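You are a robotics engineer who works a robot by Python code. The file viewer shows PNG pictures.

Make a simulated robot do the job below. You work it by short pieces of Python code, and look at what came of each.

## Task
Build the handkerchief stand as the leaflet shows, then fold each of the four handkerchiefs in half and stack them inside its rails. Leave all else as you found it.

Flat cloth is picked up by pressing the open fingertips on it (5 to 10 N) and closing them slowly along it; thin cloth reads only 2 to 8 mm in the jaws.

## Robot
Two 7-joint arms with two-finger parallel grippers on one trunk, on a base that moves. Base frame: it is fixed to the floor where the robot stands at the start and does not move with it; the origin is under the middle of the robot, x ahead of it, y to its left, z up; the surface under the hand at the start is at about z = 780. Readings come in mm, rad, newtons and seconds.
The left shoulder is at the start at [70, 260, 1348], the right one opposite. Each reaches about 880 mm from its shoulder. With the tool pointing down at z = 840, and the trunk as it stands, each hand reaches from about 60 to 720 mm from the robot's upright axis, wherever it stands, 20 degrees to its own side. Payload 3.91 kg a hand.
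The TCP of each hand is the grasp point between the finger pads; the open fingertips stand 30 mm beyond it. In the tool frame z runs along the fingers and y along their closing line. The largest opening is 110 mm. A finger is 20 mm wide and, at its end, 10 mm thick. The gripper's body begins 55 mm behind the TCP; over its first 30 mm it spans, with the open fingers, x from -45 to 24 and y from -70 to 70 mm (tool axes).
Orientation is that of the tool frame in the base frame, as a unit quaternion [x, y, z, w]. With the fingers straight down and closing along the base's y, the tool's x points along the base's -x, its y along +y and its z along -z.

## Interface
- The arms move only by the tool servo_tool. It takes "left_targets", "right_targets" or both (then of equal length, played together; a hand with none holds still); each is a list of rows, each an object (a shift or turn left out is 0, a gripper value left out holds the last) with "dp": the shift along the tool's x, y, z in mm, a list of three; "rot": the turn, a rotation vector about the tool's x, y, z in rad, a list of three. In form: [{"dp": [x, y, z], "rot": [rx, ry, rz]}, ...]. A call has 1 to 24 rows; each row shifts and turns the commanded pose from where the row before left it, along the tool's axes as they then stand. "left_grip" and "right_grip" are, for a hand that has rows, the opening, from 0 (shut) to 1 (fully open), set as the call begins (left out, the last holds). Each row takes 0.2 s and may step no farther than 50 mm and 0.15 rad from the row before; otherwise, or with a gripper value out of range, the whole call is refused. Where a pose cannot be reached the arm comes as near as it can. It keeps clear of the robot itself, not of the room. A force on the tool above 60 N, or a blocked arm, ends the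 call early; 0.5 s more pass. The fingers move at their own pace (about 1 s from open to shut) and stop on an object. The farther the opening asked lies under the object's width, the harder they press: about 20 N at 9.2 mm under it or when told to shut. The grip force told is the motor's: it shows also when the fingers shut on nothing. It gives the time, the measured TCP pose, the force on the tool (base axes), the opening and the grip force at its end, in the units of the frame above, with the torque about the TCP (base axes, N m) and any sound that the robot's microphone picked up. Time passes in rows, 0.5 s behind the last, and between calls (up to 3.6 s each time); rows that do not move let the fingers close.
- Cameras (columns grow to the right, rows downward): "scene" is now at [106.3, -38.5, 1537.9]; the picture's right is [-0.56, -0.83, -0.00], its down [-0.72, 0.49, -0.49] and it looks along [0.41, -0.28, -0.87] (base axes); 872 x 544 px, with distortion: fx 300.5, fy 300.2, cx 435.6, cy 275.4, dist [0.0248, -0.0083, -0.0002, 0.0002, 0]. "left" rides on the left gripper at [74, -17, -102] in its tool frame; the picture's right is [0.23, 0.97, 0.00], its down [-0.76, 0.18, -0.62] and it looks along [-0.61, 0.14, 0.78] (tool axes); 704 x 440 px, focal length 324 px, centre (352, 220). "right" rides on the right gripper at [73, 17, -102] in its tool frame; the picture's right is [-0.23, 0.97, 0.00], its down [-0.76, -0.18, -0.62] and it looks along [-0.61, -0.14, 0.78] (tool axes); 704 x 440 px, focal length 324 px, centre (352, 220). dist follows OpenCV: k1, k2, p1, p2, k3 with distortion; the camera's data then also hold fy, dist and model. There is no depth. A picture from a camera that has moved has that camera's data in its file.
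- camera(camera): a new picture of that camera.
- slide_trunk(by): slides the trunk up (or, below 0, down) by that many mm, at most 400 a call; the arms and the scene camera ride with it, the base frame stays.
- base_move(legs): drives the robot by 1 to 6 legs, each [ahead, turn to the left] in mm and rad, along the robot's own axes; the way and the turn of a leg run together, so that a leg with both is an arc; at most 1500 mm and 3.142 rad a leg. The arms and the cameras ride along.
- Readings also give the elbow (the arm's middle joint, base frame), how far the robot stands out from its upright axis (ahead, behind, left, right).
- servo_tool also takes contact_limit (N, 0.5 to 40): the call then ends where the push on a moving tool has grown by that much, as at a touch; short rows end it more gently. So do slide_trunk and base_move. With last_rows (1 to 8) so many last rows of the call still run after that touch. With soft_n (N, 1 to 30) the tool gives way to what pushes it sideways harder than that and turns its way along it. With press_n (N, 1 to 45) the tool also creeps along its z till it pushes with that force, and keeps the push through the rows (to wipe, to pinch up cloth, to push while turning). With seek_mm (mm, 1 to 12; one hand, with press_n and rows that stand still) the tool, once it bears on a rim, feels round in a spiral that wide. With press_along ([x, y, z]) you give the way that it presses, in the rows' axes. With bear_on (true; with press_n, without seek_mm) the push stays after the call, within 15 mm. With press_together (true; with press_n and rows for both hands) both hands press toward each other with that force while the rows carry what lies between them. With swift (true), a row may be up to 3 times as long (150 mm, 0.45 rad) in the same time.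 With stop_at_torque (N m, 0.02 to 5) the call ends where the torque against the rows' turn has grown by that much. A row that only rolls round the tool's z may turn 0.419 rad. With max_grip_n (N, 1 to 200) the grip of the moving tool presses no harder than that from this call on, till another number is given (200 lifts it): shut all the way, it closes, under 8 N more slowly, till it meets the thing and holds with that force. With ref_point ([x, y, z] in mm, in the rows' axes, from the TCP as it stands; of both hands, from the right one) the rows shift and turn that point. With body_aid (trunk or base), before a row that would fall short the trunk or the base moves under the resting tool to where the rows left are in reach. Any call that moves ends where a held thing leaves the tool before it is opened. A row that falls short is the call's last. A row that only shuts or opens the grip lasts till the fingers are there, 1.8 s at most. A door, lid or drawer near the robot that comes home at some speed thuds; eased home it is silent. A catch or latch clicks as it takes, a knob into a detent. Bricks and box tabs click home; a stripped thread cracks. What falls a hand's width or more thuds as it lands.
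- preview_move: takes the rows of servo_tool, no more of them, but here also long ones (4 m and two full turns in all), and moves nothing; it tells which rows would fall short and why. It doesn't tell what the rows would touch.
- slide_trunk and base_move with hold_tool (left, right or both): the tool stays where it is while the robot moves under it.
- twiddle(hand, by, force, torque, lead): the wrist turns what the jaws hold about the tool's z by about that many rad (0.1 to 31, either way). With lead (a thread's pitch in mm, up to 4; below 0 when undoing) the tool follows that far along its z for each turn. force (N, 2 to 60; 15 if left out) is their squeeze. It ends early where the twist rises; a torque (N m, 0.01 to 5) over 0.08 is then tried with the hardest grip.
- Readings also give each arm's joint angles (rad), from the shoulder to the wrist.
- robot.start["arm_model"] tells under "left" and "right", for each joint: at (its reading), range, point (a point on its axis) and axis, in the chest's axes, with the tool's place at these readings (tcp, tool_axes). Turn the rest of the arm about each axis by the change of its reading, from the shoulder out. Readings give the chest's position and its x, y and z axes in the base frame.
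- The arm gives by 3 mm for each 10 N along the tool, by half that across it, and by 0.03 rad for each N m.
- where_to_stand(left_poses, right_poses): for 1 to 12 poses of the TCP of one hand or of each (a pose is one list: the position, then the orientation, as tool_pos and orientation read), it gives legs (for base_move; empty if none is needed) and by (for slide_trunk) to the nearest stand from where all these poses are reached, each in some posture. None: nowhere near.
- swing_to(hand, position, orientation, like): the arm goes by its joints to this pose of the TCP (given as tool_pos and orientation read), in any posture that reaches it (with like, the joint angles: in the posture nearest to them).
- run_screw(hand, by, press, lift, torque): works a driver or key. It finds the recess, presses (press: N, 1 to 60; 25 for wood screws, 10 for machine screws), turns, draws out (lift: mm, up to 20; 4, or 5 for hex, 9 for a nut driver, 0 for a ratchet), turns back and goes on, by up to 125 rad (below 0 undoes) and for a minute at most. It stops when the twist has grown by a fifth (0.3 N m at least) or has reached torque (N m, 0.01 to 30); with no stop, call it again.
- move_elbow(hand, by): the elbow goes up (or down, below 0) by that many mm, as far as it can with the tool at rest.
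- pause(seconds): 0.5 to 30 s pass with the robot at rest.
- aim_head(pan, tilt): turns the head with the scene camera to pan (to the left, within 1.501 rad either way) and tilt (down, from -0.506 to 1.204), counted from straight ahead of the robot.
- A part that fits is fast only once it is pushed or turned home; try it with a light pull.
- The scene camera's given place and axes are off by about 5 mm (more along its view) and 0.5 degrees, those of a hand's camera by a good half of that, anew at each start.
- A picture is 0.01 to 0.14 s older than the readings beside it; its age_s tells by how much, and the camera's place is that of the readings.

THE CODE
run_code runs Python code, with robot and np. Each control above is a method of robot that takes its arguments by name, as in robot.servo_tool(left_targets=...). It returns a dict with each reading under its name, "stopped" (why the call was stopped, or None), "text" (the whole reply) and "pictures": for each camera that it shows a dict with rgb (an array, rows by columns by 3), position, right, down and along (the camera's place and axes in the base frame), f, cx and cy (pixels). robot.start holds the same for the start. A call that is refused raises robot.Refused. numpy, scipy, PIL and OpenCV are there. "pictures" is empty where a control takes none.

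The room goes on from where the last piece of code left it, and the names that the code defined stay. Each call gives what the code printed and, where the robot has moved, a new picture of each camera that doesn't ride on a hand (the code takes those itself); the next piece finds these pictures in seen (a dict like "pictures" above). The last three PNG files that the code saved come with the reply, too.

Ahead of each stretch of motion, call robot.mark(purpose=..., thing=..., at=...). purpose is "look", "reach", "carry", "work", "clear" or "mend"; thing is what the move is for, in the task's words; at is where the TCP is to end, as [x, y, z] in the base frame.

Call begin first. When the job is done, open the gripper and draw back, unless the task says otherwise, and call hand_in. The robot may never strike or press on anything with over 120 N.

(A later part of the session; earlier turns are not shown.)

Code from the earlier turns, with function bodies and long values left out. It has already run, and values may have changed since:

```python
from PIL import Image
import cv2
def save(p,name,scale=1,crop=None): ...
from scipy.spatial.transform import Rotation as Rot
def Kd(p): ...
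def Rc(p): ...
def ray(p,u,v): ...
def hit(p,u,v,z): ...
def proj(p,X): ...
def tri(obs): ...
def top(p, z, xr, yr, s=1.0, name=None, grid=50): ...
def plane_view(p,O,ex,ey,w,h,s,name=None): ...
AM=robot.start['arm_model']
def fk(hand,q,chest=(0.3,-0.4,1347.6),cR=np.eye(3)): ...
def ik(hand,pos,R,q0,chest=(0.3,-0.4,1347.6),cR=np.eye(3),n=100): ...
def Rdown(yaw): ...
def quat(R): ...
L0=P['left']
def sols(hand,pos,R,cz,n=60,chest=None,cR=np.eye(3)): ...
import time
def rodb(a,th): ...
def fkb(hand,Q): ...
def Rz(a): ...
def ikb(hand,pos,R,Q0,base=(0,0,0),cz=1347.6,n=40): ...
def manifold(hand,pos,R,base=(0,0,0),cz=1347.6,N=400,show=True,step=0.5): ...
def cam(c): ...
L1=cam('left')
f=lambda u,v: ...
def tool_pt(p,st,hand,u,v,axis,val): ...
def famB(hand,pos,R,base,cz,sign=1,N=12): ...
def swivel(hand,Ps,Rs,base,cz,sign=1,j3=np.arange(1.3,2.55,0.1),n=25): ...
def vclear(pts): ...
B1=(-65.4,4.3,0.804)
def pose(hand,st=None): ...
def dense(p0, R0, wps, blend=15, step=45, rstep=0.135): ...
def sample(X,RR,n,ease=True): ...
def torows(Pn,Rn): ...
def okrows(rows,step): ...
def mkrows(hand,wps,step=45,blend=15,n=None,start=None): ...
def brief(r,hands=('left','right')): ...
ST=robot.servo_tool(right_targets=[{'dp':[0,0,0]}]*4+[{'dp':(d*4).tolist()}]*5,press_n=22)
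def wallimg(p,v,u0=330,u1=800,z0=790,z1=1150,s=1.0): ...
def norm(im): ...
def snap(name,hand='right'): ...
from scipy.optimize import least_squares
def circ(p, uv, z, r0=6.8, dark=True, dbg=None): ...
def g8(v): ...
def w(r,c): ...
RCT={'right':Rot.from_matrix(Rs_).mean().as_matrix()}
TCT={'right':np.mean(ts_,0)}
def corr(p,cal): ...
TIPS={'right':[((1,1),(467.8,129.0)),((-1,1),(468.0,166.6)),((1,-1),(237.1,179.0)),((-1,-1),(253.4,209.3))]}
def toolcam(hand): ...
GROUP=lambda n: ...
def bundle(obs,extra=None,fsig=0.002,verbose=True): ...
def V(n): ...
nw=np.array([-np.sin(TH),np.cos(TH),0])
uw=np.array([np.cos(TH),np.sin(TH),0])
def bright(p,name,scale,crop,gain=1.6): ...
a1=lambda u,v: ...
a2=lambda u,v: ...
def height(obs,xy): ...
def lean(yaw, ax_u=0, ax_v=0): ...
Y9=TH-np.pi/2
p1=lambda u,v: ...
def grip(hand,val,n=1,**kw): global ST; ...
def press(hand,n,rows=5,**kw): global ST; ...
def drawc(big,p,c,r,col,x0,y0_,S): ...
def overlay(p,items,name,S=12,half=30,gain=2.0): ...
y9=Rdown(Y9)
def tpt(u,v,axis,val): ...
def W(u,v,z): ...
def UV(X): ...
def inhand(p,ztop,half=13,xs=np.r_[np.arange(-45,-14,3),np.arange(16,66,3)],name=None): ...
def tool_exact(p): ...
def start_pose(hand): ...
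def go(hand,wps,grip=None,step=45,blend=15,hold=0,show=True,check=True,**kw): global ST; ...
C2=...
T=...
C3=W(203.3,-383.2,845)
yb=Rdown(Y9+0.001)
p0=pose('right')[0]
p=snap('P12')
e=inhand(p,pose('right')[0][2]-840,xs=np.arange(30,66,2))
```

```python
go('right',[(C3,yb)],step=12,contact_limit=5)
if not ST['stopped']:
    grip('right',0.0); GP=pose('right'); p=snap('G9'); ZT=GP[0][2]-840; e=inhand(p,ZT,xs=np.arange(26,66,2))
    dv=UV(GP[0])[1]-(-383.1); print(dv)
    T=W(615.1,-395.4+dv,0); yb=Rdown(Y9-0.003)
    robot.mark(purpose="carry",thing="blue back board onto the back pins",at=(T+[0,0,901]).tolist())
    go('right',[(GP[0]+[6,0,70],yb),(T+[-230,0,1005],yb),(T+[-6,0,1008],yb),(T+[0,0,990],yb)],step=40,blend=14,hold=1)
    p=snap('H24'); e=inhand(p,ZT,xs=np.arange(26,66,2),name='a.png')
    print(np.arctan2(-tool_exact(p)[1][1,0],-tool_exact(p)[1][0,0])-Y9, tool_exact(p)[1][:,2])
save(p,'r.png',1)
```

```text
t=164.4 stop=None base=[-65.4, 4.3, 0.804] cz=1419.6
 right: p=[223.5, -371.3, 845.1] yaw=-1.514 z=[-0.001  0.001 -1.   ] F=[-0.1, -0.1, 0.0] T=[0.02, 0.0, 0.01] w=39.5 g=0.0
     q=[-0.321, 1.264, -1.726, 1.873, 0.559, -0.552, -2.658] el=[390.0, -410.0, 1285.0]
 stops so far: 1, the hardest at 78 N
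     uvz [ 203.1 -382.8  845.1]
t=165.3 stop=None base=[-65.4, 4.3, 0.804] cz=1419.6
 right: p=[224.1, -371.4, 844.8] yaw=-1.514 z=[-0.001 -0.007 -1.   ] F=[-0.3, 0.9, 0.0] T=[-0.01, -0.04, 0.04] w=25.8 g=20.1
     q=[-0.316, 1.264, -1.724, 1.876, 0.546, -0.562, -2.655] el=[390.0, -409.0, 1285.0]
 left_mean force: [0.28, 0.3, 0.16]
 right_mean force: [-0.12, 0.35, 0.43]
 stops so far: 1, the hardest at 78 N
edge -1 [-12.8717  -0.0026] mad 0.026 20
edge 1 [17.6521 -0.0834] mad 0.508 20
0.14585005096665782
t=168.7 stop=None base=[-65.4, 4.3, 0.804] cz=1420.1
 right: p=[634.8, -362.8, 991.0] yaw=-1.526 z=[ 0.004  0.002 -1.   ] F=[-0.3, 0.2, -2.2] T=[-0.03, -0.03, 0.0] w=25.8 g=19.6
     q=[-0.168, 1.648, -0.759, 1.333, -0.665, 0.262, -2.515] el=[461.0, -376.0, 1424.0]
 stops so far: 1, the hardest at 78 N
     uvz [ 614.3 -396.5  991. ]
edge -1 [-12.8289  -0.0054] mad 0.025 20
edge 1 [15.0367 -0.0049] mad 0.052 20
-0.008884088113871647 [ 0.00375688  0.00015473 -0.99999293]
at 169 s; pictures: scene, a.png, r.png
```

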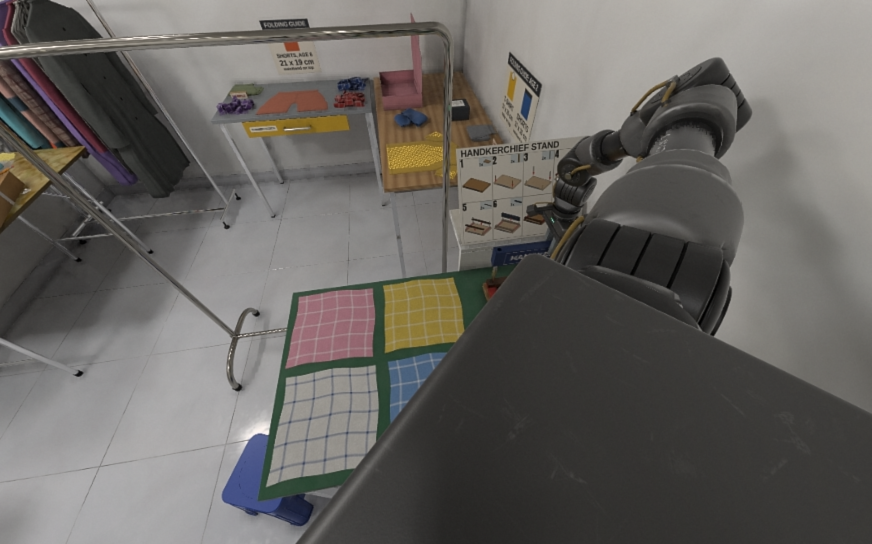

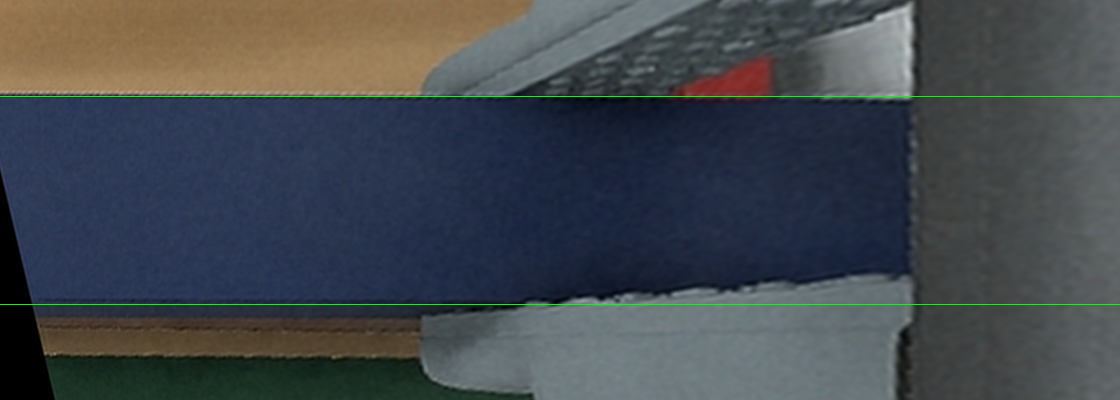

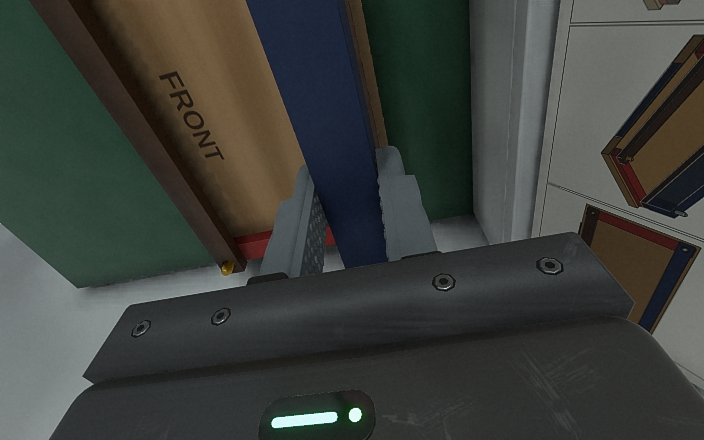

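```python
T=W(615.0,-395.3,0); yb=Rdown(Y9-0.005)
go('right',[(T+[0,0,986],yb),(T+[0,0,970],yb)],step=2.5,blend=0,contact_limit=2.5)
p=snap('H25'); e=inhand(p,ZT,xs=np.arange(26,66,2))
if not ST['stopped'] and abs(e[-1][1]+0.005)<0.008:
    go('right',[(T+[0,0,908],yb)],step=12,contact_limit=5)
    if not ST['stopped']: go('right',[(T+[0,0,896],yb)],step=4,contact_limit=6)
    p=snap('H26'); e=inhand(p,ZT,xs=np.arange(26,66,2))
save(p,'r.png',1)
```

```text
t=171.0 stop=None base=[-65.4, 4.3, 0.804] cz=1420.1
 right: p=[635.8, -362.5, 970.2] yaw=-1.526 z=[ 0.004  0.002 -1.   ] F=[-0.2, 0.0, -2.0] T=[-0.02, -0.01, 0.0] w=25.8 g=19.8
     q=[-0.152, 1.574, -0.719, 1.271, -0.721, 0.232, -2.58] el=[458.0, -378.0, 1398.0]
 stops so far: 1, the hardest at 78 N
     uvz [ 615.3 -396.3  970.2]
edge -1 [-12.8397  -0.0053] mad 0.018 20
edge 1 [16.1884 -0.0058] mad 0.056 20
t=173.9 stop=None base=[-65.4, 4.3, 0.804] cz=1420.1
 right: p=[634.9, -362.0, 908.4] yaw=-1.517 z=[ 0.001  0.001 -1.   ] F=[0.1, 0.2, -2.1] T=[-0.03, 0.02, 0.0] w=25.8 g=20.2
     q=[-0.019, 1.375, -0.723, 1.051, -0.82, 0.162, -2.775] el=[451.0, -369.0, 1326.0]
 stops so far: 1, the hardest at 78 N
     uvz [ 614.4 -395.7  908.4]
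t=175.4 stop=stopped in row 5 (right hand): the force on the tool changed by as much as was asked; the commanded pose now lies on the row's line, as far along as the tool got base=[-65.4, 4.3, 0.804] cz=1420.1
 right: p=[635.9, -361.7, 900.9] yaw=-1.517 z=[ 0.002 -0.004 -1.   ] F=[-0.2, 0.1, -1.8] T=[-0.01, -0.01, 0.0] w=25.8 g=19.9
     q=[0.01, 1.351, -0.735, 1.018, -0.833, 0.152, -2.8] el=[451.0, -366.0, 1317.0]
 stops so far: 1, the hardest at 78 N
     uvz [ 615.5 -395.5  900.9]
edge -1 [-12.7099  -0.0044] mad 0.032 20
edge 1 [15.0644 -0.0035] mad 0.022 20
at 175 s; pictures: scene, r.png
```

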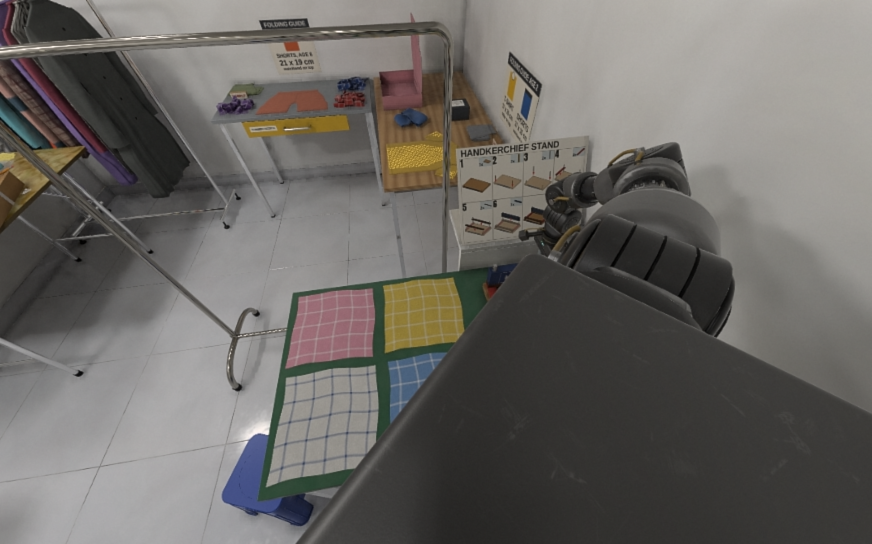

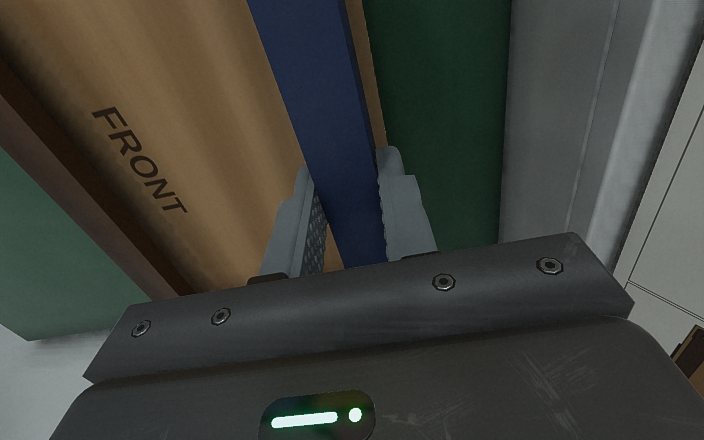

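```python
robot.mark(purpose="clear",thing="blue back board",at=W(540,-300,1020).tolist())
grip('right',0.38)
p0=pose('right')[0]
go('right',[(p0+[0,0,50],y9),(W(530,-270,1030),y9)],blend=12)
p=snap('D1'); save(p,'r.png',2)
CL={'yellow':(568,-8),'pink':(564,276),'blue':(290,-11),'white':(287,273)}
def task_poses(kind):
    if kind in CL:
        u,v=CL[kind]; L=[(u,v,810,0),(u,v,945,0)]
    else: L=[(520,-395,975,0),(585,-395,950,0),(530,-395,900,0.25),(467,-395,833,0.5)]
    return {h:([W(u,v+s*105,z) for u,v,z,t in L],[lean(Y9,0,t) for u,v,z,t in L]) for h,s in (('left',1),('right',-1))}
def feas(kind,b,cz):
    tp=task_poses(kind); out=[]
    for h in ('left','right'):
        mg,Q,pts=swivel(h,*tp[h],b,cz,sign=-1,j3=np.arange(1.2,2.55,0.15),n=18); out.append(mg.min())
        if h=='right': wc=(pts[:,3]@nw+605).min()
    return out[0],out[1],wc
t0=time.time()
for bx,by in [(-65,4),(0,0),(60,0),(60,70),(0,70),(100,40)]:
    for hd in [-0.7,-0.5,-0.3,-0.1]:
        print((bx,by,hd),[ '%d: %.2f %.2f %.0f'%(cz,*feas('place',(bx,by,hd),cz)) for cz in (1240,1330,1415)])
print(time.time()-t0)
```

```text
t=175.9 stop=None base=[-65.4, 4.3, 0.804] cz=1420.2
 right: p=[635.8, -361.6, 901.0] yaw=-1.517 z=[ 0.001 -0.001 -1.   ] F=[-0.3, -0.1, 0.5] T=[0.02, -0.03, -0.01] w=41.8 g=0.0
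     q=[0.014, 1.349, -0.735, 1.012, -0.834, 0.152, -2.803] el=[451.0, -365.0, 1317.0]
 left_mean force: [0.17, 0.24, -0.11]
 right_mean force: [-0.11, 0.13, -0.59]
 stops so far: 1, the hardest at 78 N
t=177.8 stop=None base=[-65.4, 4.3, 0.804] cz=1420.1
 right: p=[544.8, -241.4, 1031.1] yaw=-1.526 z=[-0.     0.003 -1.   ] F=[-0.1, -0.8, 0.1] T=[0.1, 0.0, 0.0] w=41.8 g=0.2
     q=[-0.131, 1.785, -0.719, 1.944, -0.7, -0.07, -2.112] el=[462.0, -367.0, 1478.0]
 stops so far: 1, the hardest at 78 N
     uvz [ 531.  -270.5 1031.1]
(-65, 4, -0.7) ['1240: 0.28 -9.00 189', '1330: 0.32 -9.00 219', '1415: -9.00 -9.00 224']
(-65, 4, -0.5) ['1240: -9.00 -9.00 96', '1330: -9.00 -9.00 146', '1415: -9.00 -9.00 186']
(-65, 4, -0.3) ['1240: -9.00 -9.00 47', '1330: -9.00 -9.00 78', '1415: -9.00 -9.00 140']
(-65, 4, -0.1) ['1240: -9.00 -9.00 19', '1330: -9.00 -9.00 44', '1415: -9.00 -9.00 88']
(0, 0, -0.7) ['1240: 0.20 -9.00 99', '1330: 0.28 -9.00 146', '1415: 0.44 -9.00 198']
(0, 0, -0.5) ['1240: 0.13 -9.00 42', '1330: 0.18 -9.00 73', '1415: -9.00 -9.00 130']
(0, 0, -0.3) ['1240: -9.00 -9.00 7', '1330: -9.00 -9.00 32', '1415: -9.00 -9.00 76']
(0, 0, -0.1) ['1240: -9.00 0.30 -12', '1330: -9.00 0.32 10', '1415: -9.00 0.17 47']
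(60, 0, -0.7) ['1240: 0.14 -9.00 51', '1330: 0.18 -9.00 90', '1415: 0.39 -9.00 145']
(60, 0, -0.5) ['1240: 0.05 -9.00 10', '1330: 0.09 -9.00 37', '1415: 0.21 -9.00 83']
(60, 0, -0.3) ['1240: -0.10 0.32 -16', '1330: -9.00 0.33 5', '1415: -9.00 0.27 43']
(60, 0, -0.1) ['1240: -9.00 0.31 -26', '1330: -9.00 0.35 -6', '1415: -9.00 0.47 26']
(60, 70, -0.7) ['1240: 0.07 -9.00 115', '1330: 0.13 -9.00 153', '1415: 0.26 -9.00 239']
(60, 70, -0.5) ['1240: -0.06 -9.00 71', '1330: -9.00 -9.00 99', '1415: -9.00 -9.00 145']
(60, 70, -0.3) ['1240: -9.00 0.24 45', '1330: -9.00 0.17 69', '1415: -9.00 -9.00 104']
(60, 70, -0.1) ['1240: -9.00 0.26 36', '1330: -9.00 0.34 55', '1415: -9.00 0.47 82']
(0, 70, -0.7) ['1240: 0.16 -9.00 170', '1330: 0.28 -9.00 250', '1415: -9.00 -9.00 239']
(0, 70, -0.5) ['1240: -9.00 -9.00 103', '1330: -9.00 -9.00 140', '1415: -9.00 -9.00 219']
(0, 70, -0.3) ['1240: -9.00 -9.00 67', '1330: -9.00 -9.00 93', '1415: -9.00 -9.00 140']
(0, 70, -0.1) ['1240: -9.00 0.17 49', '1330: -9.00 -9.00 70', '1415: -9.00 -9.00 107']
(100, 40, -0.7) ['1240: 0.05 -9.00 65', '1330: 0.08 -9.00 96', '1415: 0.26 -9.00 149']
(100, 40, -0.5) ['1240: -0.06 0.23 28', '1330: 0.08 -9.00 54', '1415: 0.05 -9.00 96']
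(100, 40, -0.3) ['1240: -0.21 0.32 9', '1330: -9.00 0.36 34', '1415: -9.00 0.46 66']
(100, 40, -0.1) ['1240: -9.00 0.25 0', '1330: -9.00 0.34 17', '1415: -9.00 0.47 46']
4.304616928100586
at 178 s; pictures: scene, r.png
```

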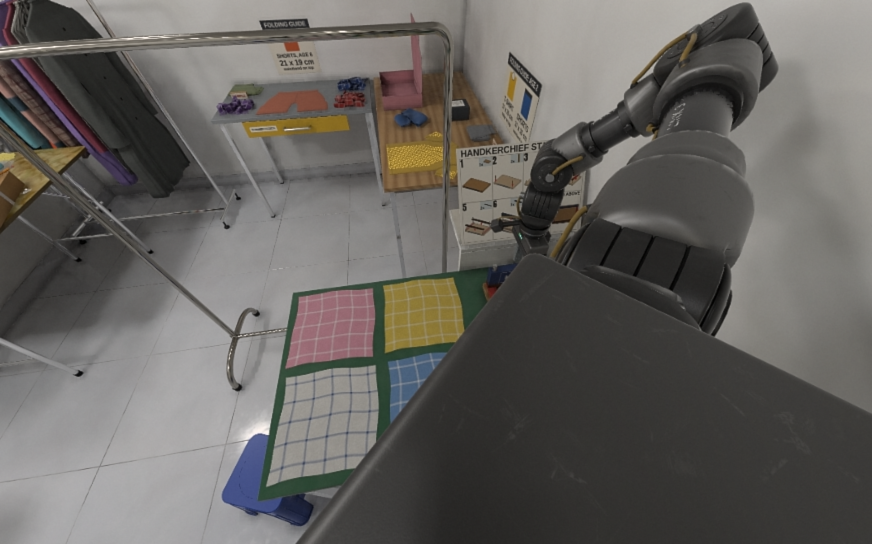

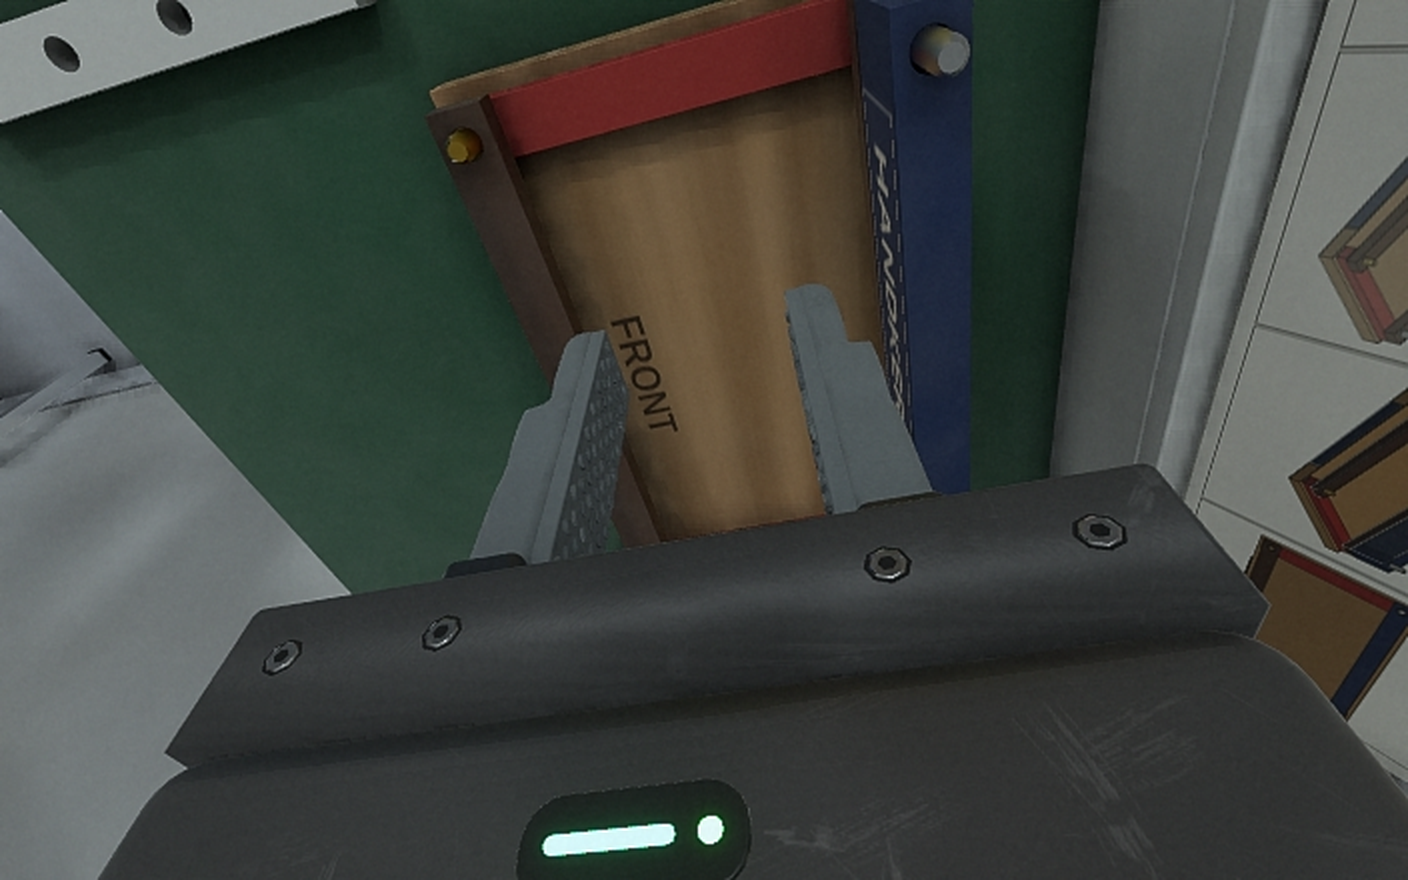

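```python
def torob(X,b): return Rz(-b[2])@(np.array(X)-[b[0],b[1],0])
bright(V('P1'),'a.png',4,(0,0,260,220),1.7); bright(V('P4'),'b.png',4,(0,0,200,200),1.7); bright(V('P2'),'c.png',4,(0,160,300,440),1.9)
for n in ['P1','P2','P4','P3']: print(n,torob(V(n)['position'],B1))
```

```text
P1 [ 156.12833788 -242.37426112  982.20334498]
P2 [ 194.13739834 -369.31672684  998.66858216]
P4 [ 208.79414832 -363.6594352  1007.75253018]
P3 [ 260.62789086 -397.32710066 1003.64380623]
at 178 s; pictures: a.png, b.png, c.png
```

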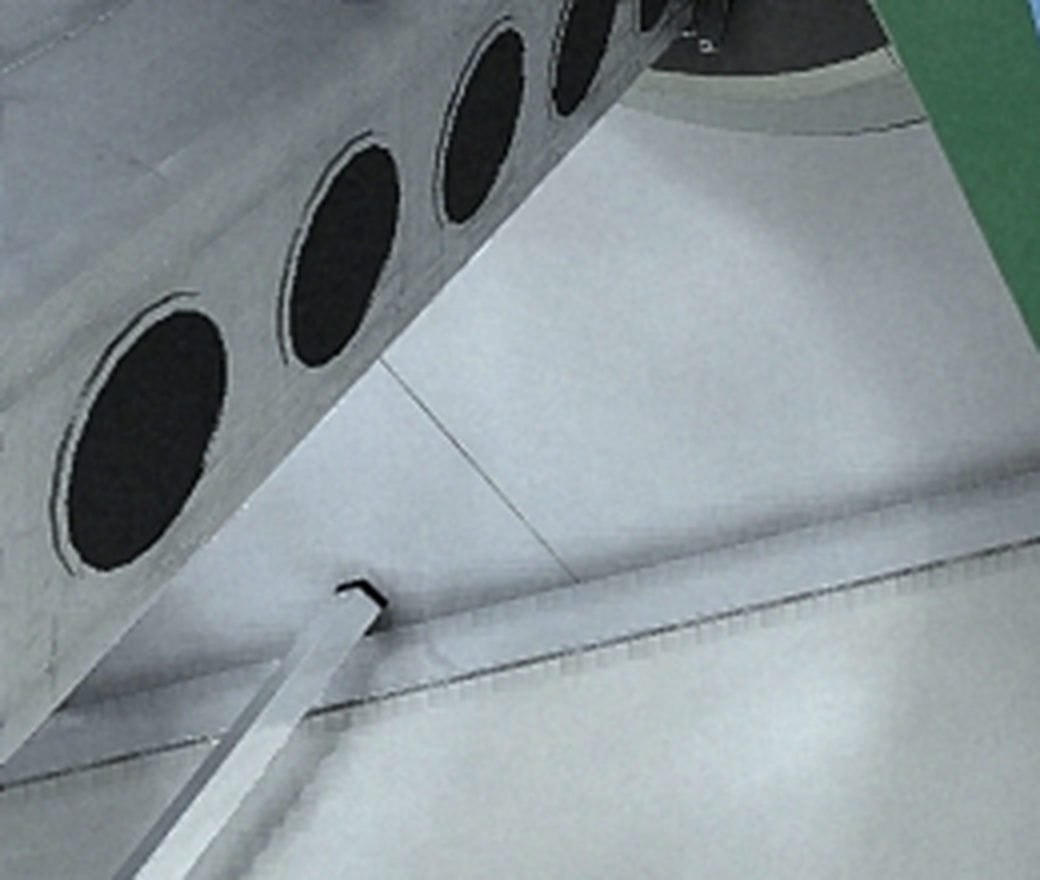

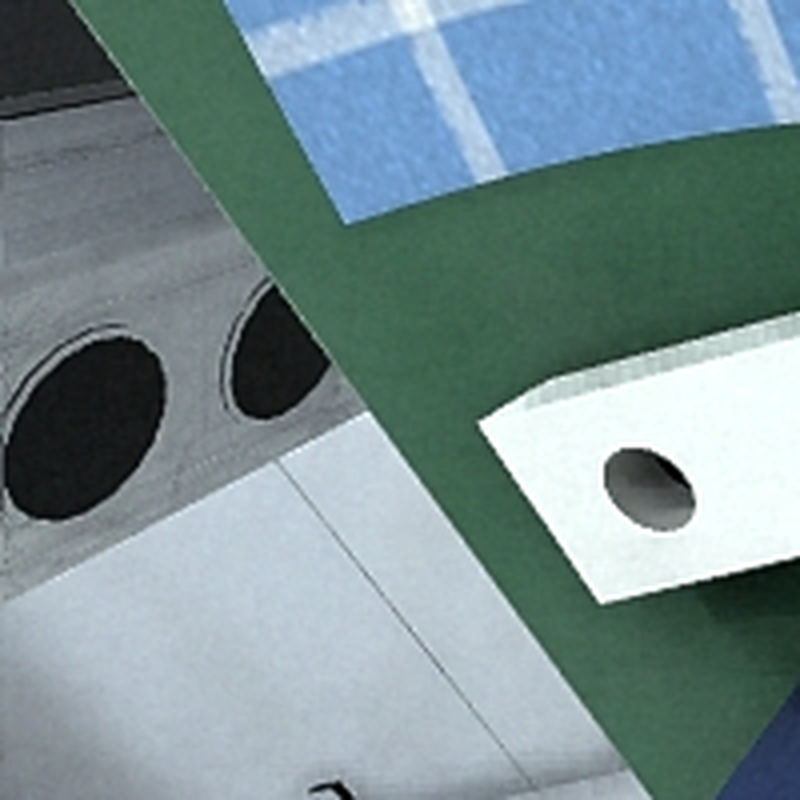

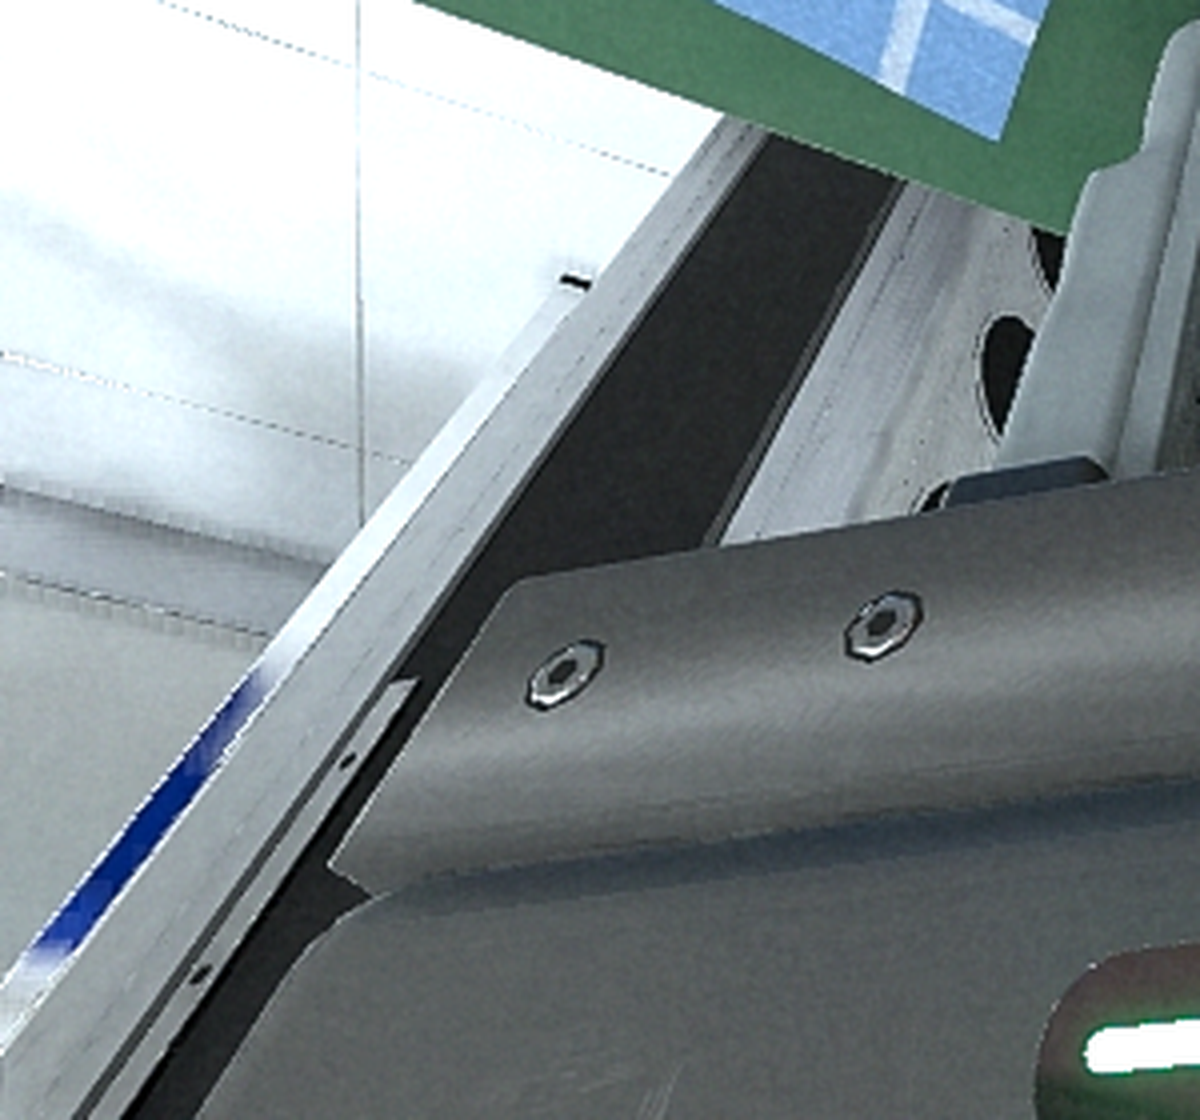

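```python
for a in [(146,440),(344,255),(483,126)]:
    for b in [(86,427),(283,345)]:
        X,res=tri([(V('P1'),a[0]/4,a[1]/4),(V('P4'),b[0]/4,b[1]/4)]); print(a,b,torob(X,B1).round(),res)
def bearing(p,u,v,b):
    o=torob(p['position'],b); d=Rz(-b[2])@ray(p,u,v); return o[:2],d[:2]/np.linalg.norm(d[:2])
def at(p,u,v,b,axis,val):
    o,d=bearing(p,u,v,b); return (o+d*(val-o[axis])/d[axis]).round()
for yv in [-80,-100,-120]:
    print(yv,'rear edge',at(V('P1'),382/4,358/4,B1,1,yv),at(V('P4'),275/4,461/4,B1,1,yv),'front edge',at(V('P1'),0,410/4,B1,1,yv),at(V('P4'),0,305/4,B1,1,yv),at(V('P2'),865/4,160+490/4,B1,1,yv))
for xv in [-40,-60,-80,-100]:
    print(xv,'front far edge',at(V('P2'),570/4,160+315/4,B1,0,xv),'dark band',at(V('P2'),570/4,160+420/4,B1,0,xv),at(V('P2'),720/4,160+545/4,B1,0,xv))
for yv in [80,100,120]: print('L1',yv,at(L1,300/4,640/4,(0,0,0),1,yv),at(L1,590/4,445/4,(0,0,0),1,yv),at(L1,740/4,515/4,(0,0,0),1,yv),at(L1,215/4,780/4,(0,0,0),1,yv),at(L1,400/4,765/4,(0,0,0),1,yv))
```

```text
(146, 440) (86, 427) [ -84. -136.  705.] [array([ 38.9, -20.5]), array([-40.3,  13.5])]
(146, 440) (283, 345) [ 124. -264.  920.] [array([300.2,   4.7]), array([-261. ,  -43.1])]
(344, 255) (86, 427) [-121. -111.  617.] [array([0. , 0.5]), array([ 0.1, -0.4])]
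(344, 255) (283, 345) [-161.  -90.  520.] [array([ 13.9, -15.7]), array([-15.1,  12.1])]
(483, 126) (86, 427) [ -17. -174.  721.] [array([ 7.5, 23.3]), array([ -6. , -18.9])]
(483, 126) (283, 345) [-117. -114.  535.] [array([0.1, 1.5]), array([ 0. , -1.2])]
-80 rear edge [-251.  -80.] [-222.  -80.] front edge [-138.  -80.] [-105.  -80.] [-97. -80.]
-100 rear edge [-201. -100.] [-192. -100.] front edge [-102. -100.] [ -83. -100.] [ -77. -100.]
-120 rear edge [-151. -120.] [-161. -120.] front edge [ -65. -120.] [ -61. -120.] [ -57. -120.]
-40 front far edge [-40.  46.] dark band [-40.   5.] [-40. -92.]
-60 front far edge [-60.  82.] dark band [-60.  37.] [-60. -69.]
-80 front far edge [-80. 117.] dark band [-80.  69.] [-80. -45.]
-100 front far edge [-100.  153.] dark band [-100.  101.] [-100.  -21.]
L1 80 [-196.   80.] [-187.   80.] [-81.  80.] [-165.   80.] [-113.   80.]
L1 100 [-176.  100.] [-167.  100.] [-66. 100.] [-146.  100.] [-97. 100.]
L1 120 [-156.  120.] [-147.  120.] [-52. 120.] [-128.  120.] [-80. 120.]
at 178 s; pictures: none, as the robot has not moved
```

```python
def swivel_all(hand,Ps,Rs,base,cz,j3,n=22):
    cR=Rz(base[2]); c=np.array([base[0],base[1],cz]); Ps=np.array(Ps,float);Rs=np.array(Rs); m=len(Ps);k=len(j3)
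    pos=np.repeat((Ps-c)@cR,k,0); R=np.repeat(cR.T@Rs,k,0)
    Q=np.tile([1.2,0.3,0,1.3,-0.8,-0.1,0.],(m*k,1)); Q[:,2]=np.tile(j3,m); Q[:,4]=0.8*np.sign(Q[:,2])
    p,T,_,axs=fkb(hand,Q); D=R@T.transpose(0,2,1); Q[:,6]=np.sign(axs[:,6,2])*np.arctan2(D[:,1,0]-D[:,0,1],D[:,0,0]+D[:,1,1])
    for it in range(n):
        p,T,pts,axs=fkb(hand,Q)
        e=np.c_[(pos-p)/300,Rot.from_matrix(R@T.transpose(0,2,1)).as_rotvec()]
        J=np.concatenate([np.cross(axs,p[:,None]-pts)/300,axs],2).transpose(0,2,1); J[:,:,2]=0
        dq=np.einsum('nji,nj->ni',J,np.linalg.solve(J@J.transpose(0,2,1)+2e-4*np.eye(6),e[...,None])[...,0])
        s=np.abs(dq).max(1,keepdims=True); dq*=np.minimum(1,0.35/np.maximum(s,1e-9)); Q=Q+dq
    Q[:,6]=(Q[:,6]+np.pi)%(2*np.pi)-np.pi
    rg=np.array(AM[hand]['range']); mg=np.minimum(Q-rg[:,0],rg[:,1]-Q)[:,:6].min(1); mg[np.linalg.norm(e,axis=1)>2e-3]=-9
    return mg.reshape(m,k),Q.reshape(m,k,7),(pts@cR.T+c).reshape(m,k,7,3)
J3=-np.arange(0.6,2.5,0.2)
def place_poses(h,t,l,dv=105):
    s=1 if h=='left' else -1; R=lean(Y9,l,t)
    return [W(u,-395+s*dv,z)-30*R[:,2] for u,z in [(525,950),(588,918),(535,860),(480,809)]],[R]*4
res=[]
t0=time.time()
for b in [(bx,by,hd) for bx in (0,50,100) for by in (0,40,80) for hd in (-0.9,-0.7,-0.5,-0.3)]:
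  for cz in (1280,1350,1420):
    for t in (0.45,):
      for l in (0,0.2):
        mgL,_,_=swivel_all('left',*place_poses('left',t,l),b,cz,J3); a=mgL.max(1).min()
        if a<0.03: continue
        mgR,Q,pts=swivel_all('right',*place_poses('right',t,l),b,cz,J3); c=mgR.max(1).min()
        if c<0.03: continue
        wc=np.where(mgR>0,pts[:,:,3]@nw+605,np.nan)
        res.append((b,cz,t,l,round(a,2),round(c,2),round(np.nanmin(wc)),round(np.nanmax(wc,1).min())))
for r_ in sorted(res,key=lambda r_:-r_[6]): print(r_)
print(time.time()-t0)
```

```text
((100, 80, -0.9), 1280, 0.45, 0.2, np.float64(0.18), np.float64(0.15), 174, 214)
((50, 80, -0.7), 1280, 0.45, 0, np.float64(0.1), np.float64(0.17), 151, 182)
((50, 80, -0.7), 1280, 0.45, 0.2, np.float64(0.21), np.float64(0.33), 149, 190)
((100, 40, -0.9), 1350, 0.45, 0.2, np.float64(0.17), np.float64(0.12), 148, 210)
((0, 80, -0.5), 1350, 0.45, 0.2, np.float64(0.21), np.float64(0.31), 146, 185)
((100, 80, -0.7), 1420, 0.45, 0.2, np.float64(0.2), np.float64(0.4), 143, 210)
((100, 40, -0.9), 1280, 0.45, 0.2, np.float64(0.17), np.float64(0.17), 135, 188)
((100, 40, -0.9), 1280, 0.45, 0, np.float64(0.17), np.float64(0.1), 134, 175)
((0, 80, -0.5), 1280, 0.45, 0.2, np.float64(0.16), np.float64(0.53), 132, 170)
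((50, 40, -0.7), 1350, 0.45, 0.2, np.float64(0.31), np.float64(0.3), 127, 181)
((50, 80, -0.5), 1420, 0.45, 0.2, np.float64(0.09), np.float64(0.57), 126, 183)
((100, 80, -0.7), 1350, 0.45, 0.2, np.float64(0.2), np.float64(0.52), 125, 186)
((100, 80, -0.7), 1350, 0.45, 0, np.float64(0.11), np.float64(0.46), 123, 173)
((0, 0, -0.7), 1280, 0.45, 0.2, np.float64(0.32), np.float64(0.11), 122, 163)
((100, 80, -0.7), 1280, 0.45, 0.2, np.float64(0.12), np.float64(0.55), 116, 151)
((50, 0, -0.7), 1420, 0.45, 0.2, np.float64(0.32), np.float64(0.18), 114, 186)
((100, 80, -0.7), 1280, 0.45, 0, np.float64(0.04), np.float64(0.54), 114, 144)
((50, 40, -0.7), 1280, 0.45, 0.2, np.float64(0.28), np.float64(0.36), 113, 164)
((100, 0, -0.9), 1350, 0.45, 0.2, np.float64(0.17), np.float64(0.14), 113, 190)
((0, 40, -0.5), 1350, 0.45, 0.2, np.float64(0.26), np.float64(0.49), 111, 158)
((50, 40, -0.7), 1280, 0.45, 0, np.float64(0.18), np.float64(0.31), 110, 152)
((50, 80, -0.5), 1350, 0.45, 0.2, np.float64(0.15), np.float64(0.64), 109, 161)
((100, 0, -0.9), 1350, 0.45, 0, np.float64(0.17), np.float64(0.05), 109, 165)
((0, 40, -0.5), 1350, 0.45, 0, np.float64(0.11), np.float64(0.33), 107, 146)
((100, 40, -0.7), 1420, 0.45, 0.2, np.float64(0.27), np.float64(0.44), 107, 187)
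((100, 40, -0.7), 1420, 0.45, 0, np.float64(0.18), np.float64(0.36), 103, 166)
((0, 0, -0.5), 1420, 0.45, 0.2, np.float64(0.39), np.float64(0.36), 100, 157)
((50, 80, -0.5), 1280, 0.45, 0.2, np.float64(0.11), np.float64(0.57), 100, 131)
((100, 0, -0.9), 1280, 0.45, 0.2, np.float64(0.17), np.float64(0.19), 100, 165)
((0, 40, -0.5), 1280, 0.45, 0.2, np.float64(0.26), np.float64(0.55), 98, 144)
((100, 80, -0.5), 1420, 0.45, 0.2, np.float64(0.1), np.float64(0.77), 96, 163)
((50, 0, -0.7), 1350, 0.45, 0.2, np.float64(0.27), np.float64(0.31), 95, 159)
((100, 0, -0.9), 1280, 0.45, 0, np.float64(0.17), np.float64(0.14), 95, 148)
((0, 40, -0.5), 1280, 0.45, 0, np.float64(0.11), np.float64(0.52), 92, 133)
((50, 40, -0.5), 1420, 0.45, 0.2, np.float64(0.26), np.float64(0.62), 92, 157)
((100, 40, -0.7), 1350, 0.45, 0.2, np.float64(0.2), np.float64(0.52), 91, 162)
((50, 0, -0.7), 1350, 0.45, 0, np.float64(0.19), np.float64(0.25), 87, 140)
((50, 40, -0.5), 1420, 0.45, 0, np.float64(0.1), np.float64(0.57), 86, 142)
((100, 40, -0.7), 1350, 0.45, 0, np.float64(0.1), np.float64(0.5), 85, 146)
((100, 40, -0.7), 1280, 0.45, 0.2, np.float64(0.18), np.float64(0.54), 82, 122)
((100, 80, -0.5), 1350, 0.45, 0.2, np.float64(0.07), np.float64(0.63), 82, 141)
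((50, 0, -0.7), 1280, 0.45, 0.2, np.float64(0.24), np.float64(0.36), 81, 141)
((0, 0, -0.5), 1350, 0.45, 0.2, np.float64(0.29), np.float64(0.49), 80, 134)
((50, 40, -0.5), 1350, 0.45, 0.2, np.float64(0.2), np.float64(0.6), 77, 136)
((100, 40, -0.7), 1280, 0.45, 0, np.float64(0.1), np.float64(0.55), 76, 113)
((100, 80, -0.5), 1280, 0.45, 0.2, np.float64(0.04), np.float64(0.57), 76, 104)
((100, 0, -0.7), 1420, 0.45, 0.2, np.float64(0.22), np.float64(0.44), 75, 168)
((50, 0, -0.7), 1280, 0.45, 0, np.float64(0.17), np.float64(0.33), 73, 125)
((0, 0, -0.5), 1350, 0.45, 0, np.float64(0.17), np.float64(0.46), 71, 119)
((0, 40, -0.3), 1350, 0.45, 0.2, np.float64(0.08), np.float64(0.61), 69, 115)
((50, 40, -0.5), 1350, 0.45, 0, np.float64(0.07), np.float64(0.66), 69, 122)
((50, 40, -0.5), 1280, 0.45, 0.2, np.float64(0.16), np.float64(0.57), 68, 105)
((0, 0, -0.5), 1280, 0.45, 0.2, np.float64(0.29), np.float64(0.53), 67, 121)
((100, 0, -0.7), 1420, 0.45, 0, np.float64(0.16), np.float64(0.41), 67, 143)
((100, 40, -0.5), 1420, 0.45, 0.2, np.float64(0.14), np.float64(0.74), 63, 138)
((50, 0, -0.5), 1420, 0.45, 0.2, np.float64(0.29), np.float64(0.61), 62, 135)
((0, 40, -0.3), 1280, 0.45, 0.2, np.float64(0.06), np.float64(0.57), 60, 93)
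((50, 40, -0.5), 1280, 0.45, 0, np.float64(0.07), np.float64(0.57), 60, 92)
((100, 0, -0.7), 1350, 0.45, 0.2, np.float64(0.2), np.float64(0.5), 60, 140)
((0, 0, -0.5), 1280, 0.45, 0, np.float64(0.16), np.float64(0.54), 57, 106)
((100, 40, -0.5), 1420, 0.45, 0, np.float64(0.06), np.float64(0.77), 56, 122)
((0, 0, -0.3), 1420, 0.45, 0.2, np.float64(0.12), np.float64(0.71), 54, 109)
((50, 0, -0.5), 1420, 0.45, 0, np.float64(0.15), np.float64(0.61), 52, 116)
((100, 0, -0.7), 1280, 0.45, 0.2, np.float64(0.14), np.float64(0.51), 51, 100)
((100, 0, -0.7), 1350, 0.45, 0, np.float64(0.16), np.float64(0.51), 50, 121)
((100, 40, -0.5), 1350, 0.45, 0.2, np.float64(0.13), np.float64(0.58), 50, 116)
((50, 0, -0.5), 1350, 0.45, 0.2, np.float64(0.22), np.float64(0.57), 47, 113)
((50, 40, -0.3), 1350, 0.45, 0.2, np.float64(0.06), np.float64(0.59), 43, 92)
((100, 40, -0.5), 1280, 0.45, 0.2, np.float64(0.07), np.float64(0.57), 43, 78)
((100, 0, -0.7), 1280, 0.45, 0, np.float64(0.11), np.float64(0.54), 42, 79)
((0, 0, -0.3), 1350, 0.45, 0.2, np.float64(0.18), np.float64(0.57), 40, 92)
((50, 0, -0.5), 1280, 0.45, 0.2, np.float64(0.19), np.float64(0.56), 38, 83)
((50, 0, -0.5), 1350, 0.45, 0, np.float64(0.11), np.float64(0.64), 36, 97)
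((100, 0, -0.5), 1420, 0.45, 0.2, np.float64(0.18), np.float64(0.69), 33, 116)
((0, 0, -0.3), 1280, 0.45, 0.2, np.float64(0.16), np.float64(0.53), 31, 70)
((0, 0, -0.3), 1350, 0.45, 0, np.float64(0.04), np.float64(0.66), 28, 77)
((50, 0, -0.5), 1280, 0.45, 0, np.float64(0.08), np.float64(0.57), 27, 61)
((50, 0, -0.3), 1420, 0.45, 0.2, np.float64(0.16), np.float64(0.71), 27, 87)
((100, 0, -0.5), 1420, 0.45, 0, np.float64(0.06), np.float64(0.76), 22, 97)
((100, 0, -0.5), 1350, 0.45, 0.2, np.float64(0.13), np.float64(0.57), 21, 71)
((50, 0, -0.3), 1350, 0.45, 0.2, np.float64(0.12), np.float64(0.57), 14, 50)
((100, 0, -0.5), 1280, 0.45, 0.2, np.float64(0.08), np.float64(0.53), 14, 56)
((100, 0, -0.5), 1350, 0.45, 0, np.float64(0.04), np.float64(0.64), 9, 55)
((50, 0, -0.3), 1280, 0.45, 0.2, np.float64(0.09), np.float64(0.5), 8, 43)
((100, 0, -0.3), 1420, 0.45, 0.2, np.float64(0.16), np.float64(0.71), 4, 66)
((100, 0, -0.3), 1350, 0.45, 0.2, np.float64(0.05), np.float64(0.57), -6, 30)
13.030716180801392
at 178 s; pictures: none, as the robot has not moved
```

```python
def pair(u,v,ztip,t=0,l=0,dv=105,psi=0):
    R=Rz(psi)@lean(Y9,l,t); d=Rz(psi)@nw
    return {h:(W(u,v,ztip)+s*dv*d-30*R[:,2],R) for h,s in (('left',1),('right',-1))}
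def pf(pairs,b,cz):
    o=[]
    for h in ('left','right'):
        mg,Q,pts=swivel_all(h,[p[h][0] for p in pairs],[p[h][1] for p in pairs],b,cz,J3); o.append(mg.max(1))
    return np.array(o)
def fmt(o): return ' '.join(('  -- ' if a<0 else '%5.2f'%a) for a in o)
bx,by=30,50
for cz in (1340,1410):
    print('cz',cz,'place',fmt(pf([pair(u,-395,z,0.45,0.1) for u,z in [(525,960),(588,918),(535,860),(480,809)]],(bx,by,-0.6),cz).ravel()))
    for k,(u,v) in CL.items():
        for hd in {'yellow':[-0.3,-0.1,0.1],'pink':[0.2,0.4,0.6],'blue':[-0.6,-0.3,0],'white':[0.2,0.5,0.8]}[k]:
            print(' ',k,hd,fmt(pf([pair(u,v,780),pair(u,v,860),pair(u+30,v,930)],(bx,by,hd),cz).ravel()))
cz=1340
for hd in [-0.6,-0.3,0,0.3,0.5]:
    print('heading',hd)
    for u in (450,520,580):
        print('   u',u,fmt(pf([pair(u,v,960,0.25) for v in (300,200,100,0,-100,-200,-300)],(bx,by,hd),cz).min(0)))
```

```text
cz 1340 place  0.21  0.28  0.35  0.34  0.61  0.37  0.58  0.72
  yellow -0.3  0.50  0.39  0.37  0.12  0.14  0.06
  yellow -0.1  0.46  0.38  0.37  0.39  0.37  0.37
  yellow 0.1  0.29  0.34  0.30  0.49  0.39  0.37
  pink 0.2  0.51  0.41  0.37  0.12  0.14  0.13
  pink 0.4  0.39  0.37  0.37  0.38  0.37  0.37
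  pink 0.6   --    --    --   0.48  0.39  0.37
  blue -0.6  0.20   --    --   0.24  0.19  0.16
  blue -0.3  0.28  0.16  0.02  0.37  0.37  0.33
  blue 0  0.33  0.29  0.24  0.37  0.22  0.11
  white 0.2  0.48  0.23  0.14  0.11  0.05  0.05
  white 0.5  0.42  0.37  0.37  0.24  0.17  0.24
  white 0.8  0.38  0.37  0.37  0.37  0.31  0.16
cz 1410 place  0.23  0.40  0.36  0.30  0.65   --   0.35  0.55
  yellow -0.3  0.57  0.49  0.40   --   0.13  0.08
  yellow -0.1  0.49  0.45  0.38  0.32  0.40  0.36
  yellow 0.1  0.23  0.30  0.29  0.57  0.47  0.39
  pink 0.2  0.57  0.49  0.40   --   0.13  0.11
  pink 0.4   --   0.39  0.33  0.32  0.39  0.37
  pink 0.6   --    --    --   0.57  0.47  0.39
  blue -0.6  0.51  0.17  0.02  0.28  0.23  0.20
  blue -0.3  0.39  0.25  0.20  0.40  0.37  0.37
  blue 0  0.37  0.32  0.34  0.46  0.37  0.29
  white 0.2  0.62  0.45  0.31  0.24  0.10  0.09
  white 0.5  0.57  0.40  0.37  0.35  0.23  0.24
  white 0.8  0.49  0.37  0.37  0.38  0.35  0.34
heading -0.6
   u 450   --    --    --    --   0.07  0.28  0.31
   u 520   --    --    --   0.03  0.22  0.32  0.37
   u 580   --    --    --    --   0.09  0.21  0.25
heading -0.3
   u 450   --    --    --   0.10  0.32  0.18  0.05
   u 520   --    --   0.14  0.29  0.37  0.30  0.12
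   u 580   --    --   0.08  0.28  0.37  0.35  0.13
heading 0
   u 450   --   0.11  0.20  0.31  0.21  0.01   -- 
   u 520   --   0.16  0.34  0.37  0.27  0.06   -- 
   u 580   --   0.17  0.35  0.37  0.30  0.05   -- 
heading 0.3
   u 450  0.16  0.29  0.20  0.04   --    --    -- 
   u 520  0.24  0.37  0.37  0.22   --    --    -- 
   u 580  0.27  0.37  0.37  0.21   --    --    -- 
heading 0.5
   u 450  0.27  0.26  0.02   --    --    --    -- 
   u 520  0.37  0.34  0.21  0.04   --    --    -- 
   u 580  0.37  0.37  0.20   --    --    --    --
at 178 s; pictures: none, as the robot has not moved
```

```python
# left camera: mount offset from the fingertips
pt,Rt=pose('left',robot.start); RCT['left']=np.diag([-1.,1,-1])@Rc(L0).T; RCT['left']=Rot.from_quat(robot.start['left_orientation']).as_matrix().T@Rc(L0).T
TCT['left']=np.array([73.5,-17.2,-101.8])
TIPS['left']=[((1,-1),(222.5,123)),((-1,-1),(223.5,162.5)),((1,1),(470,176)),((-1,1),(453,207.5))]
def resl(x):
    tc=corr(toolcam('left'),np.r_[x,0]); r=[]
    for (a,b),q in TIPS['left']: r+=list((proj(tc,[a*9.7,b*55.8,30.1])[0]-q)/0.6)
    for (X,q) in [((22.2,-55.4,-55),(81.5,236.5)),((22.2,55.4,-55),(590,308.5))]: r+=list((proj(tc,X)[0]-q)/3)
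    return np.r_[r,x[:3]/4,x[3:]/0.005]
s=least_squares(resl,np.zeros(6)); CALL=np.r_[s.x,0]; print(CALL.round(4),s.fun.round(1))
def VL(p): return corr(p,CALL)
def topuv(p,z,ur,vr,s=2.0,name=None,grid=50,gain=1.3):
    im=plane_view(p,W(ur[1],vr[1],z),-nw,-uw,vr[1]-vr[0],ur[1]-ur[0],s); im=np.clip(im*gain,0,255).astype(np.uint8); raw=im.copy()
    if grid:
        ov=im.copy()
        for x in np.arange(np.ceil(ur[0]/grid)*grid,ur[1],grid): r_=int(round((ur[1]-x)*s)); cv2.line(ov,(0,r_),(im.shape[1],r_),(0,0,0),1); cv2.putText(im,str(int(x)),(2,r_-2),0,0.45,(255,0,0),1); cv2.putText(ov,str(int(x)),(2,r_-2),0,0.45,(255,0,0),1)
        for y in np.arange(np.ceil(vr[0]/grid)*grid,vr[1],grid): c=int(round((vr[1]-y)*s)); cv2.line(ov,(c,0),(c,im.shape[0]),(0,0,0),1); cv2.putText(im,str(int(y)),(c+2,14),0,0.45,(255,0,0),1); cv2.putText(ov,str(int(y)),(c+2,14),0,0.45,(255,0,0),1)
        im=cv2.addWeighted(ov,0.3,im,0.7,0)
    if name: Image.fromarray(im).save(name)
    return im if grid else raw
Sn=cam('scene')
Image.fromarray(np.hstack([topuv(VL(L1),781,(120,460),(110,440),2.2),topuv(Sn,781,(120,460),(110,440),2.2)])).save('t.png')
def rows2(wps,step=42,blend=15):
    # wps: {hand:[(p,R),...]}
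    D={h:dense(*start_pose(h),w_,blend) for h,w_ in wps.items()}
    for n in range(1,200):
        rows={h:torows(*sample(*D[h],n)) for h in D}
        if all(okrows(r_,step) for r_ in rows.values()): return rows
def prev2(rows):
    return robot.preview_move(**{h+'_targets':r_[:24] for h,r_ in rows.items()})['text']
PW=pair(287,273,860)
wps={'right':[((500,30,1000),y9),(PW['right'][0]+[45,-5,35],y9),PW['right']],'left':[((60,560,980),Rdown(Y9+0.4)),(PW['left'][0]+[-20,25,25],y9),PW['left']]}
rows=rows2(wps); print(len(rows['left']),prev2(rows))
print(fmt(pf([pair(287,273,z) for z in (780,860,930)],B1,1420).ravel()))
```

```text
[ 2.2224  0.2752  1.45    0.0011 -0.0015  0.0001  0.    ] [ 0.6 -0.6  0.2  0.8 -0.5 -1.4 -0.9  0.6  0.2 -0.4  1.2  2.3  0.6  0.1  0.4  0.2 -0.3  0. ]
15 every row is in reach
 0.30  0.34  0.36  0.53  0.37  0.37
at 178 s; pictures: scene, t.png
```

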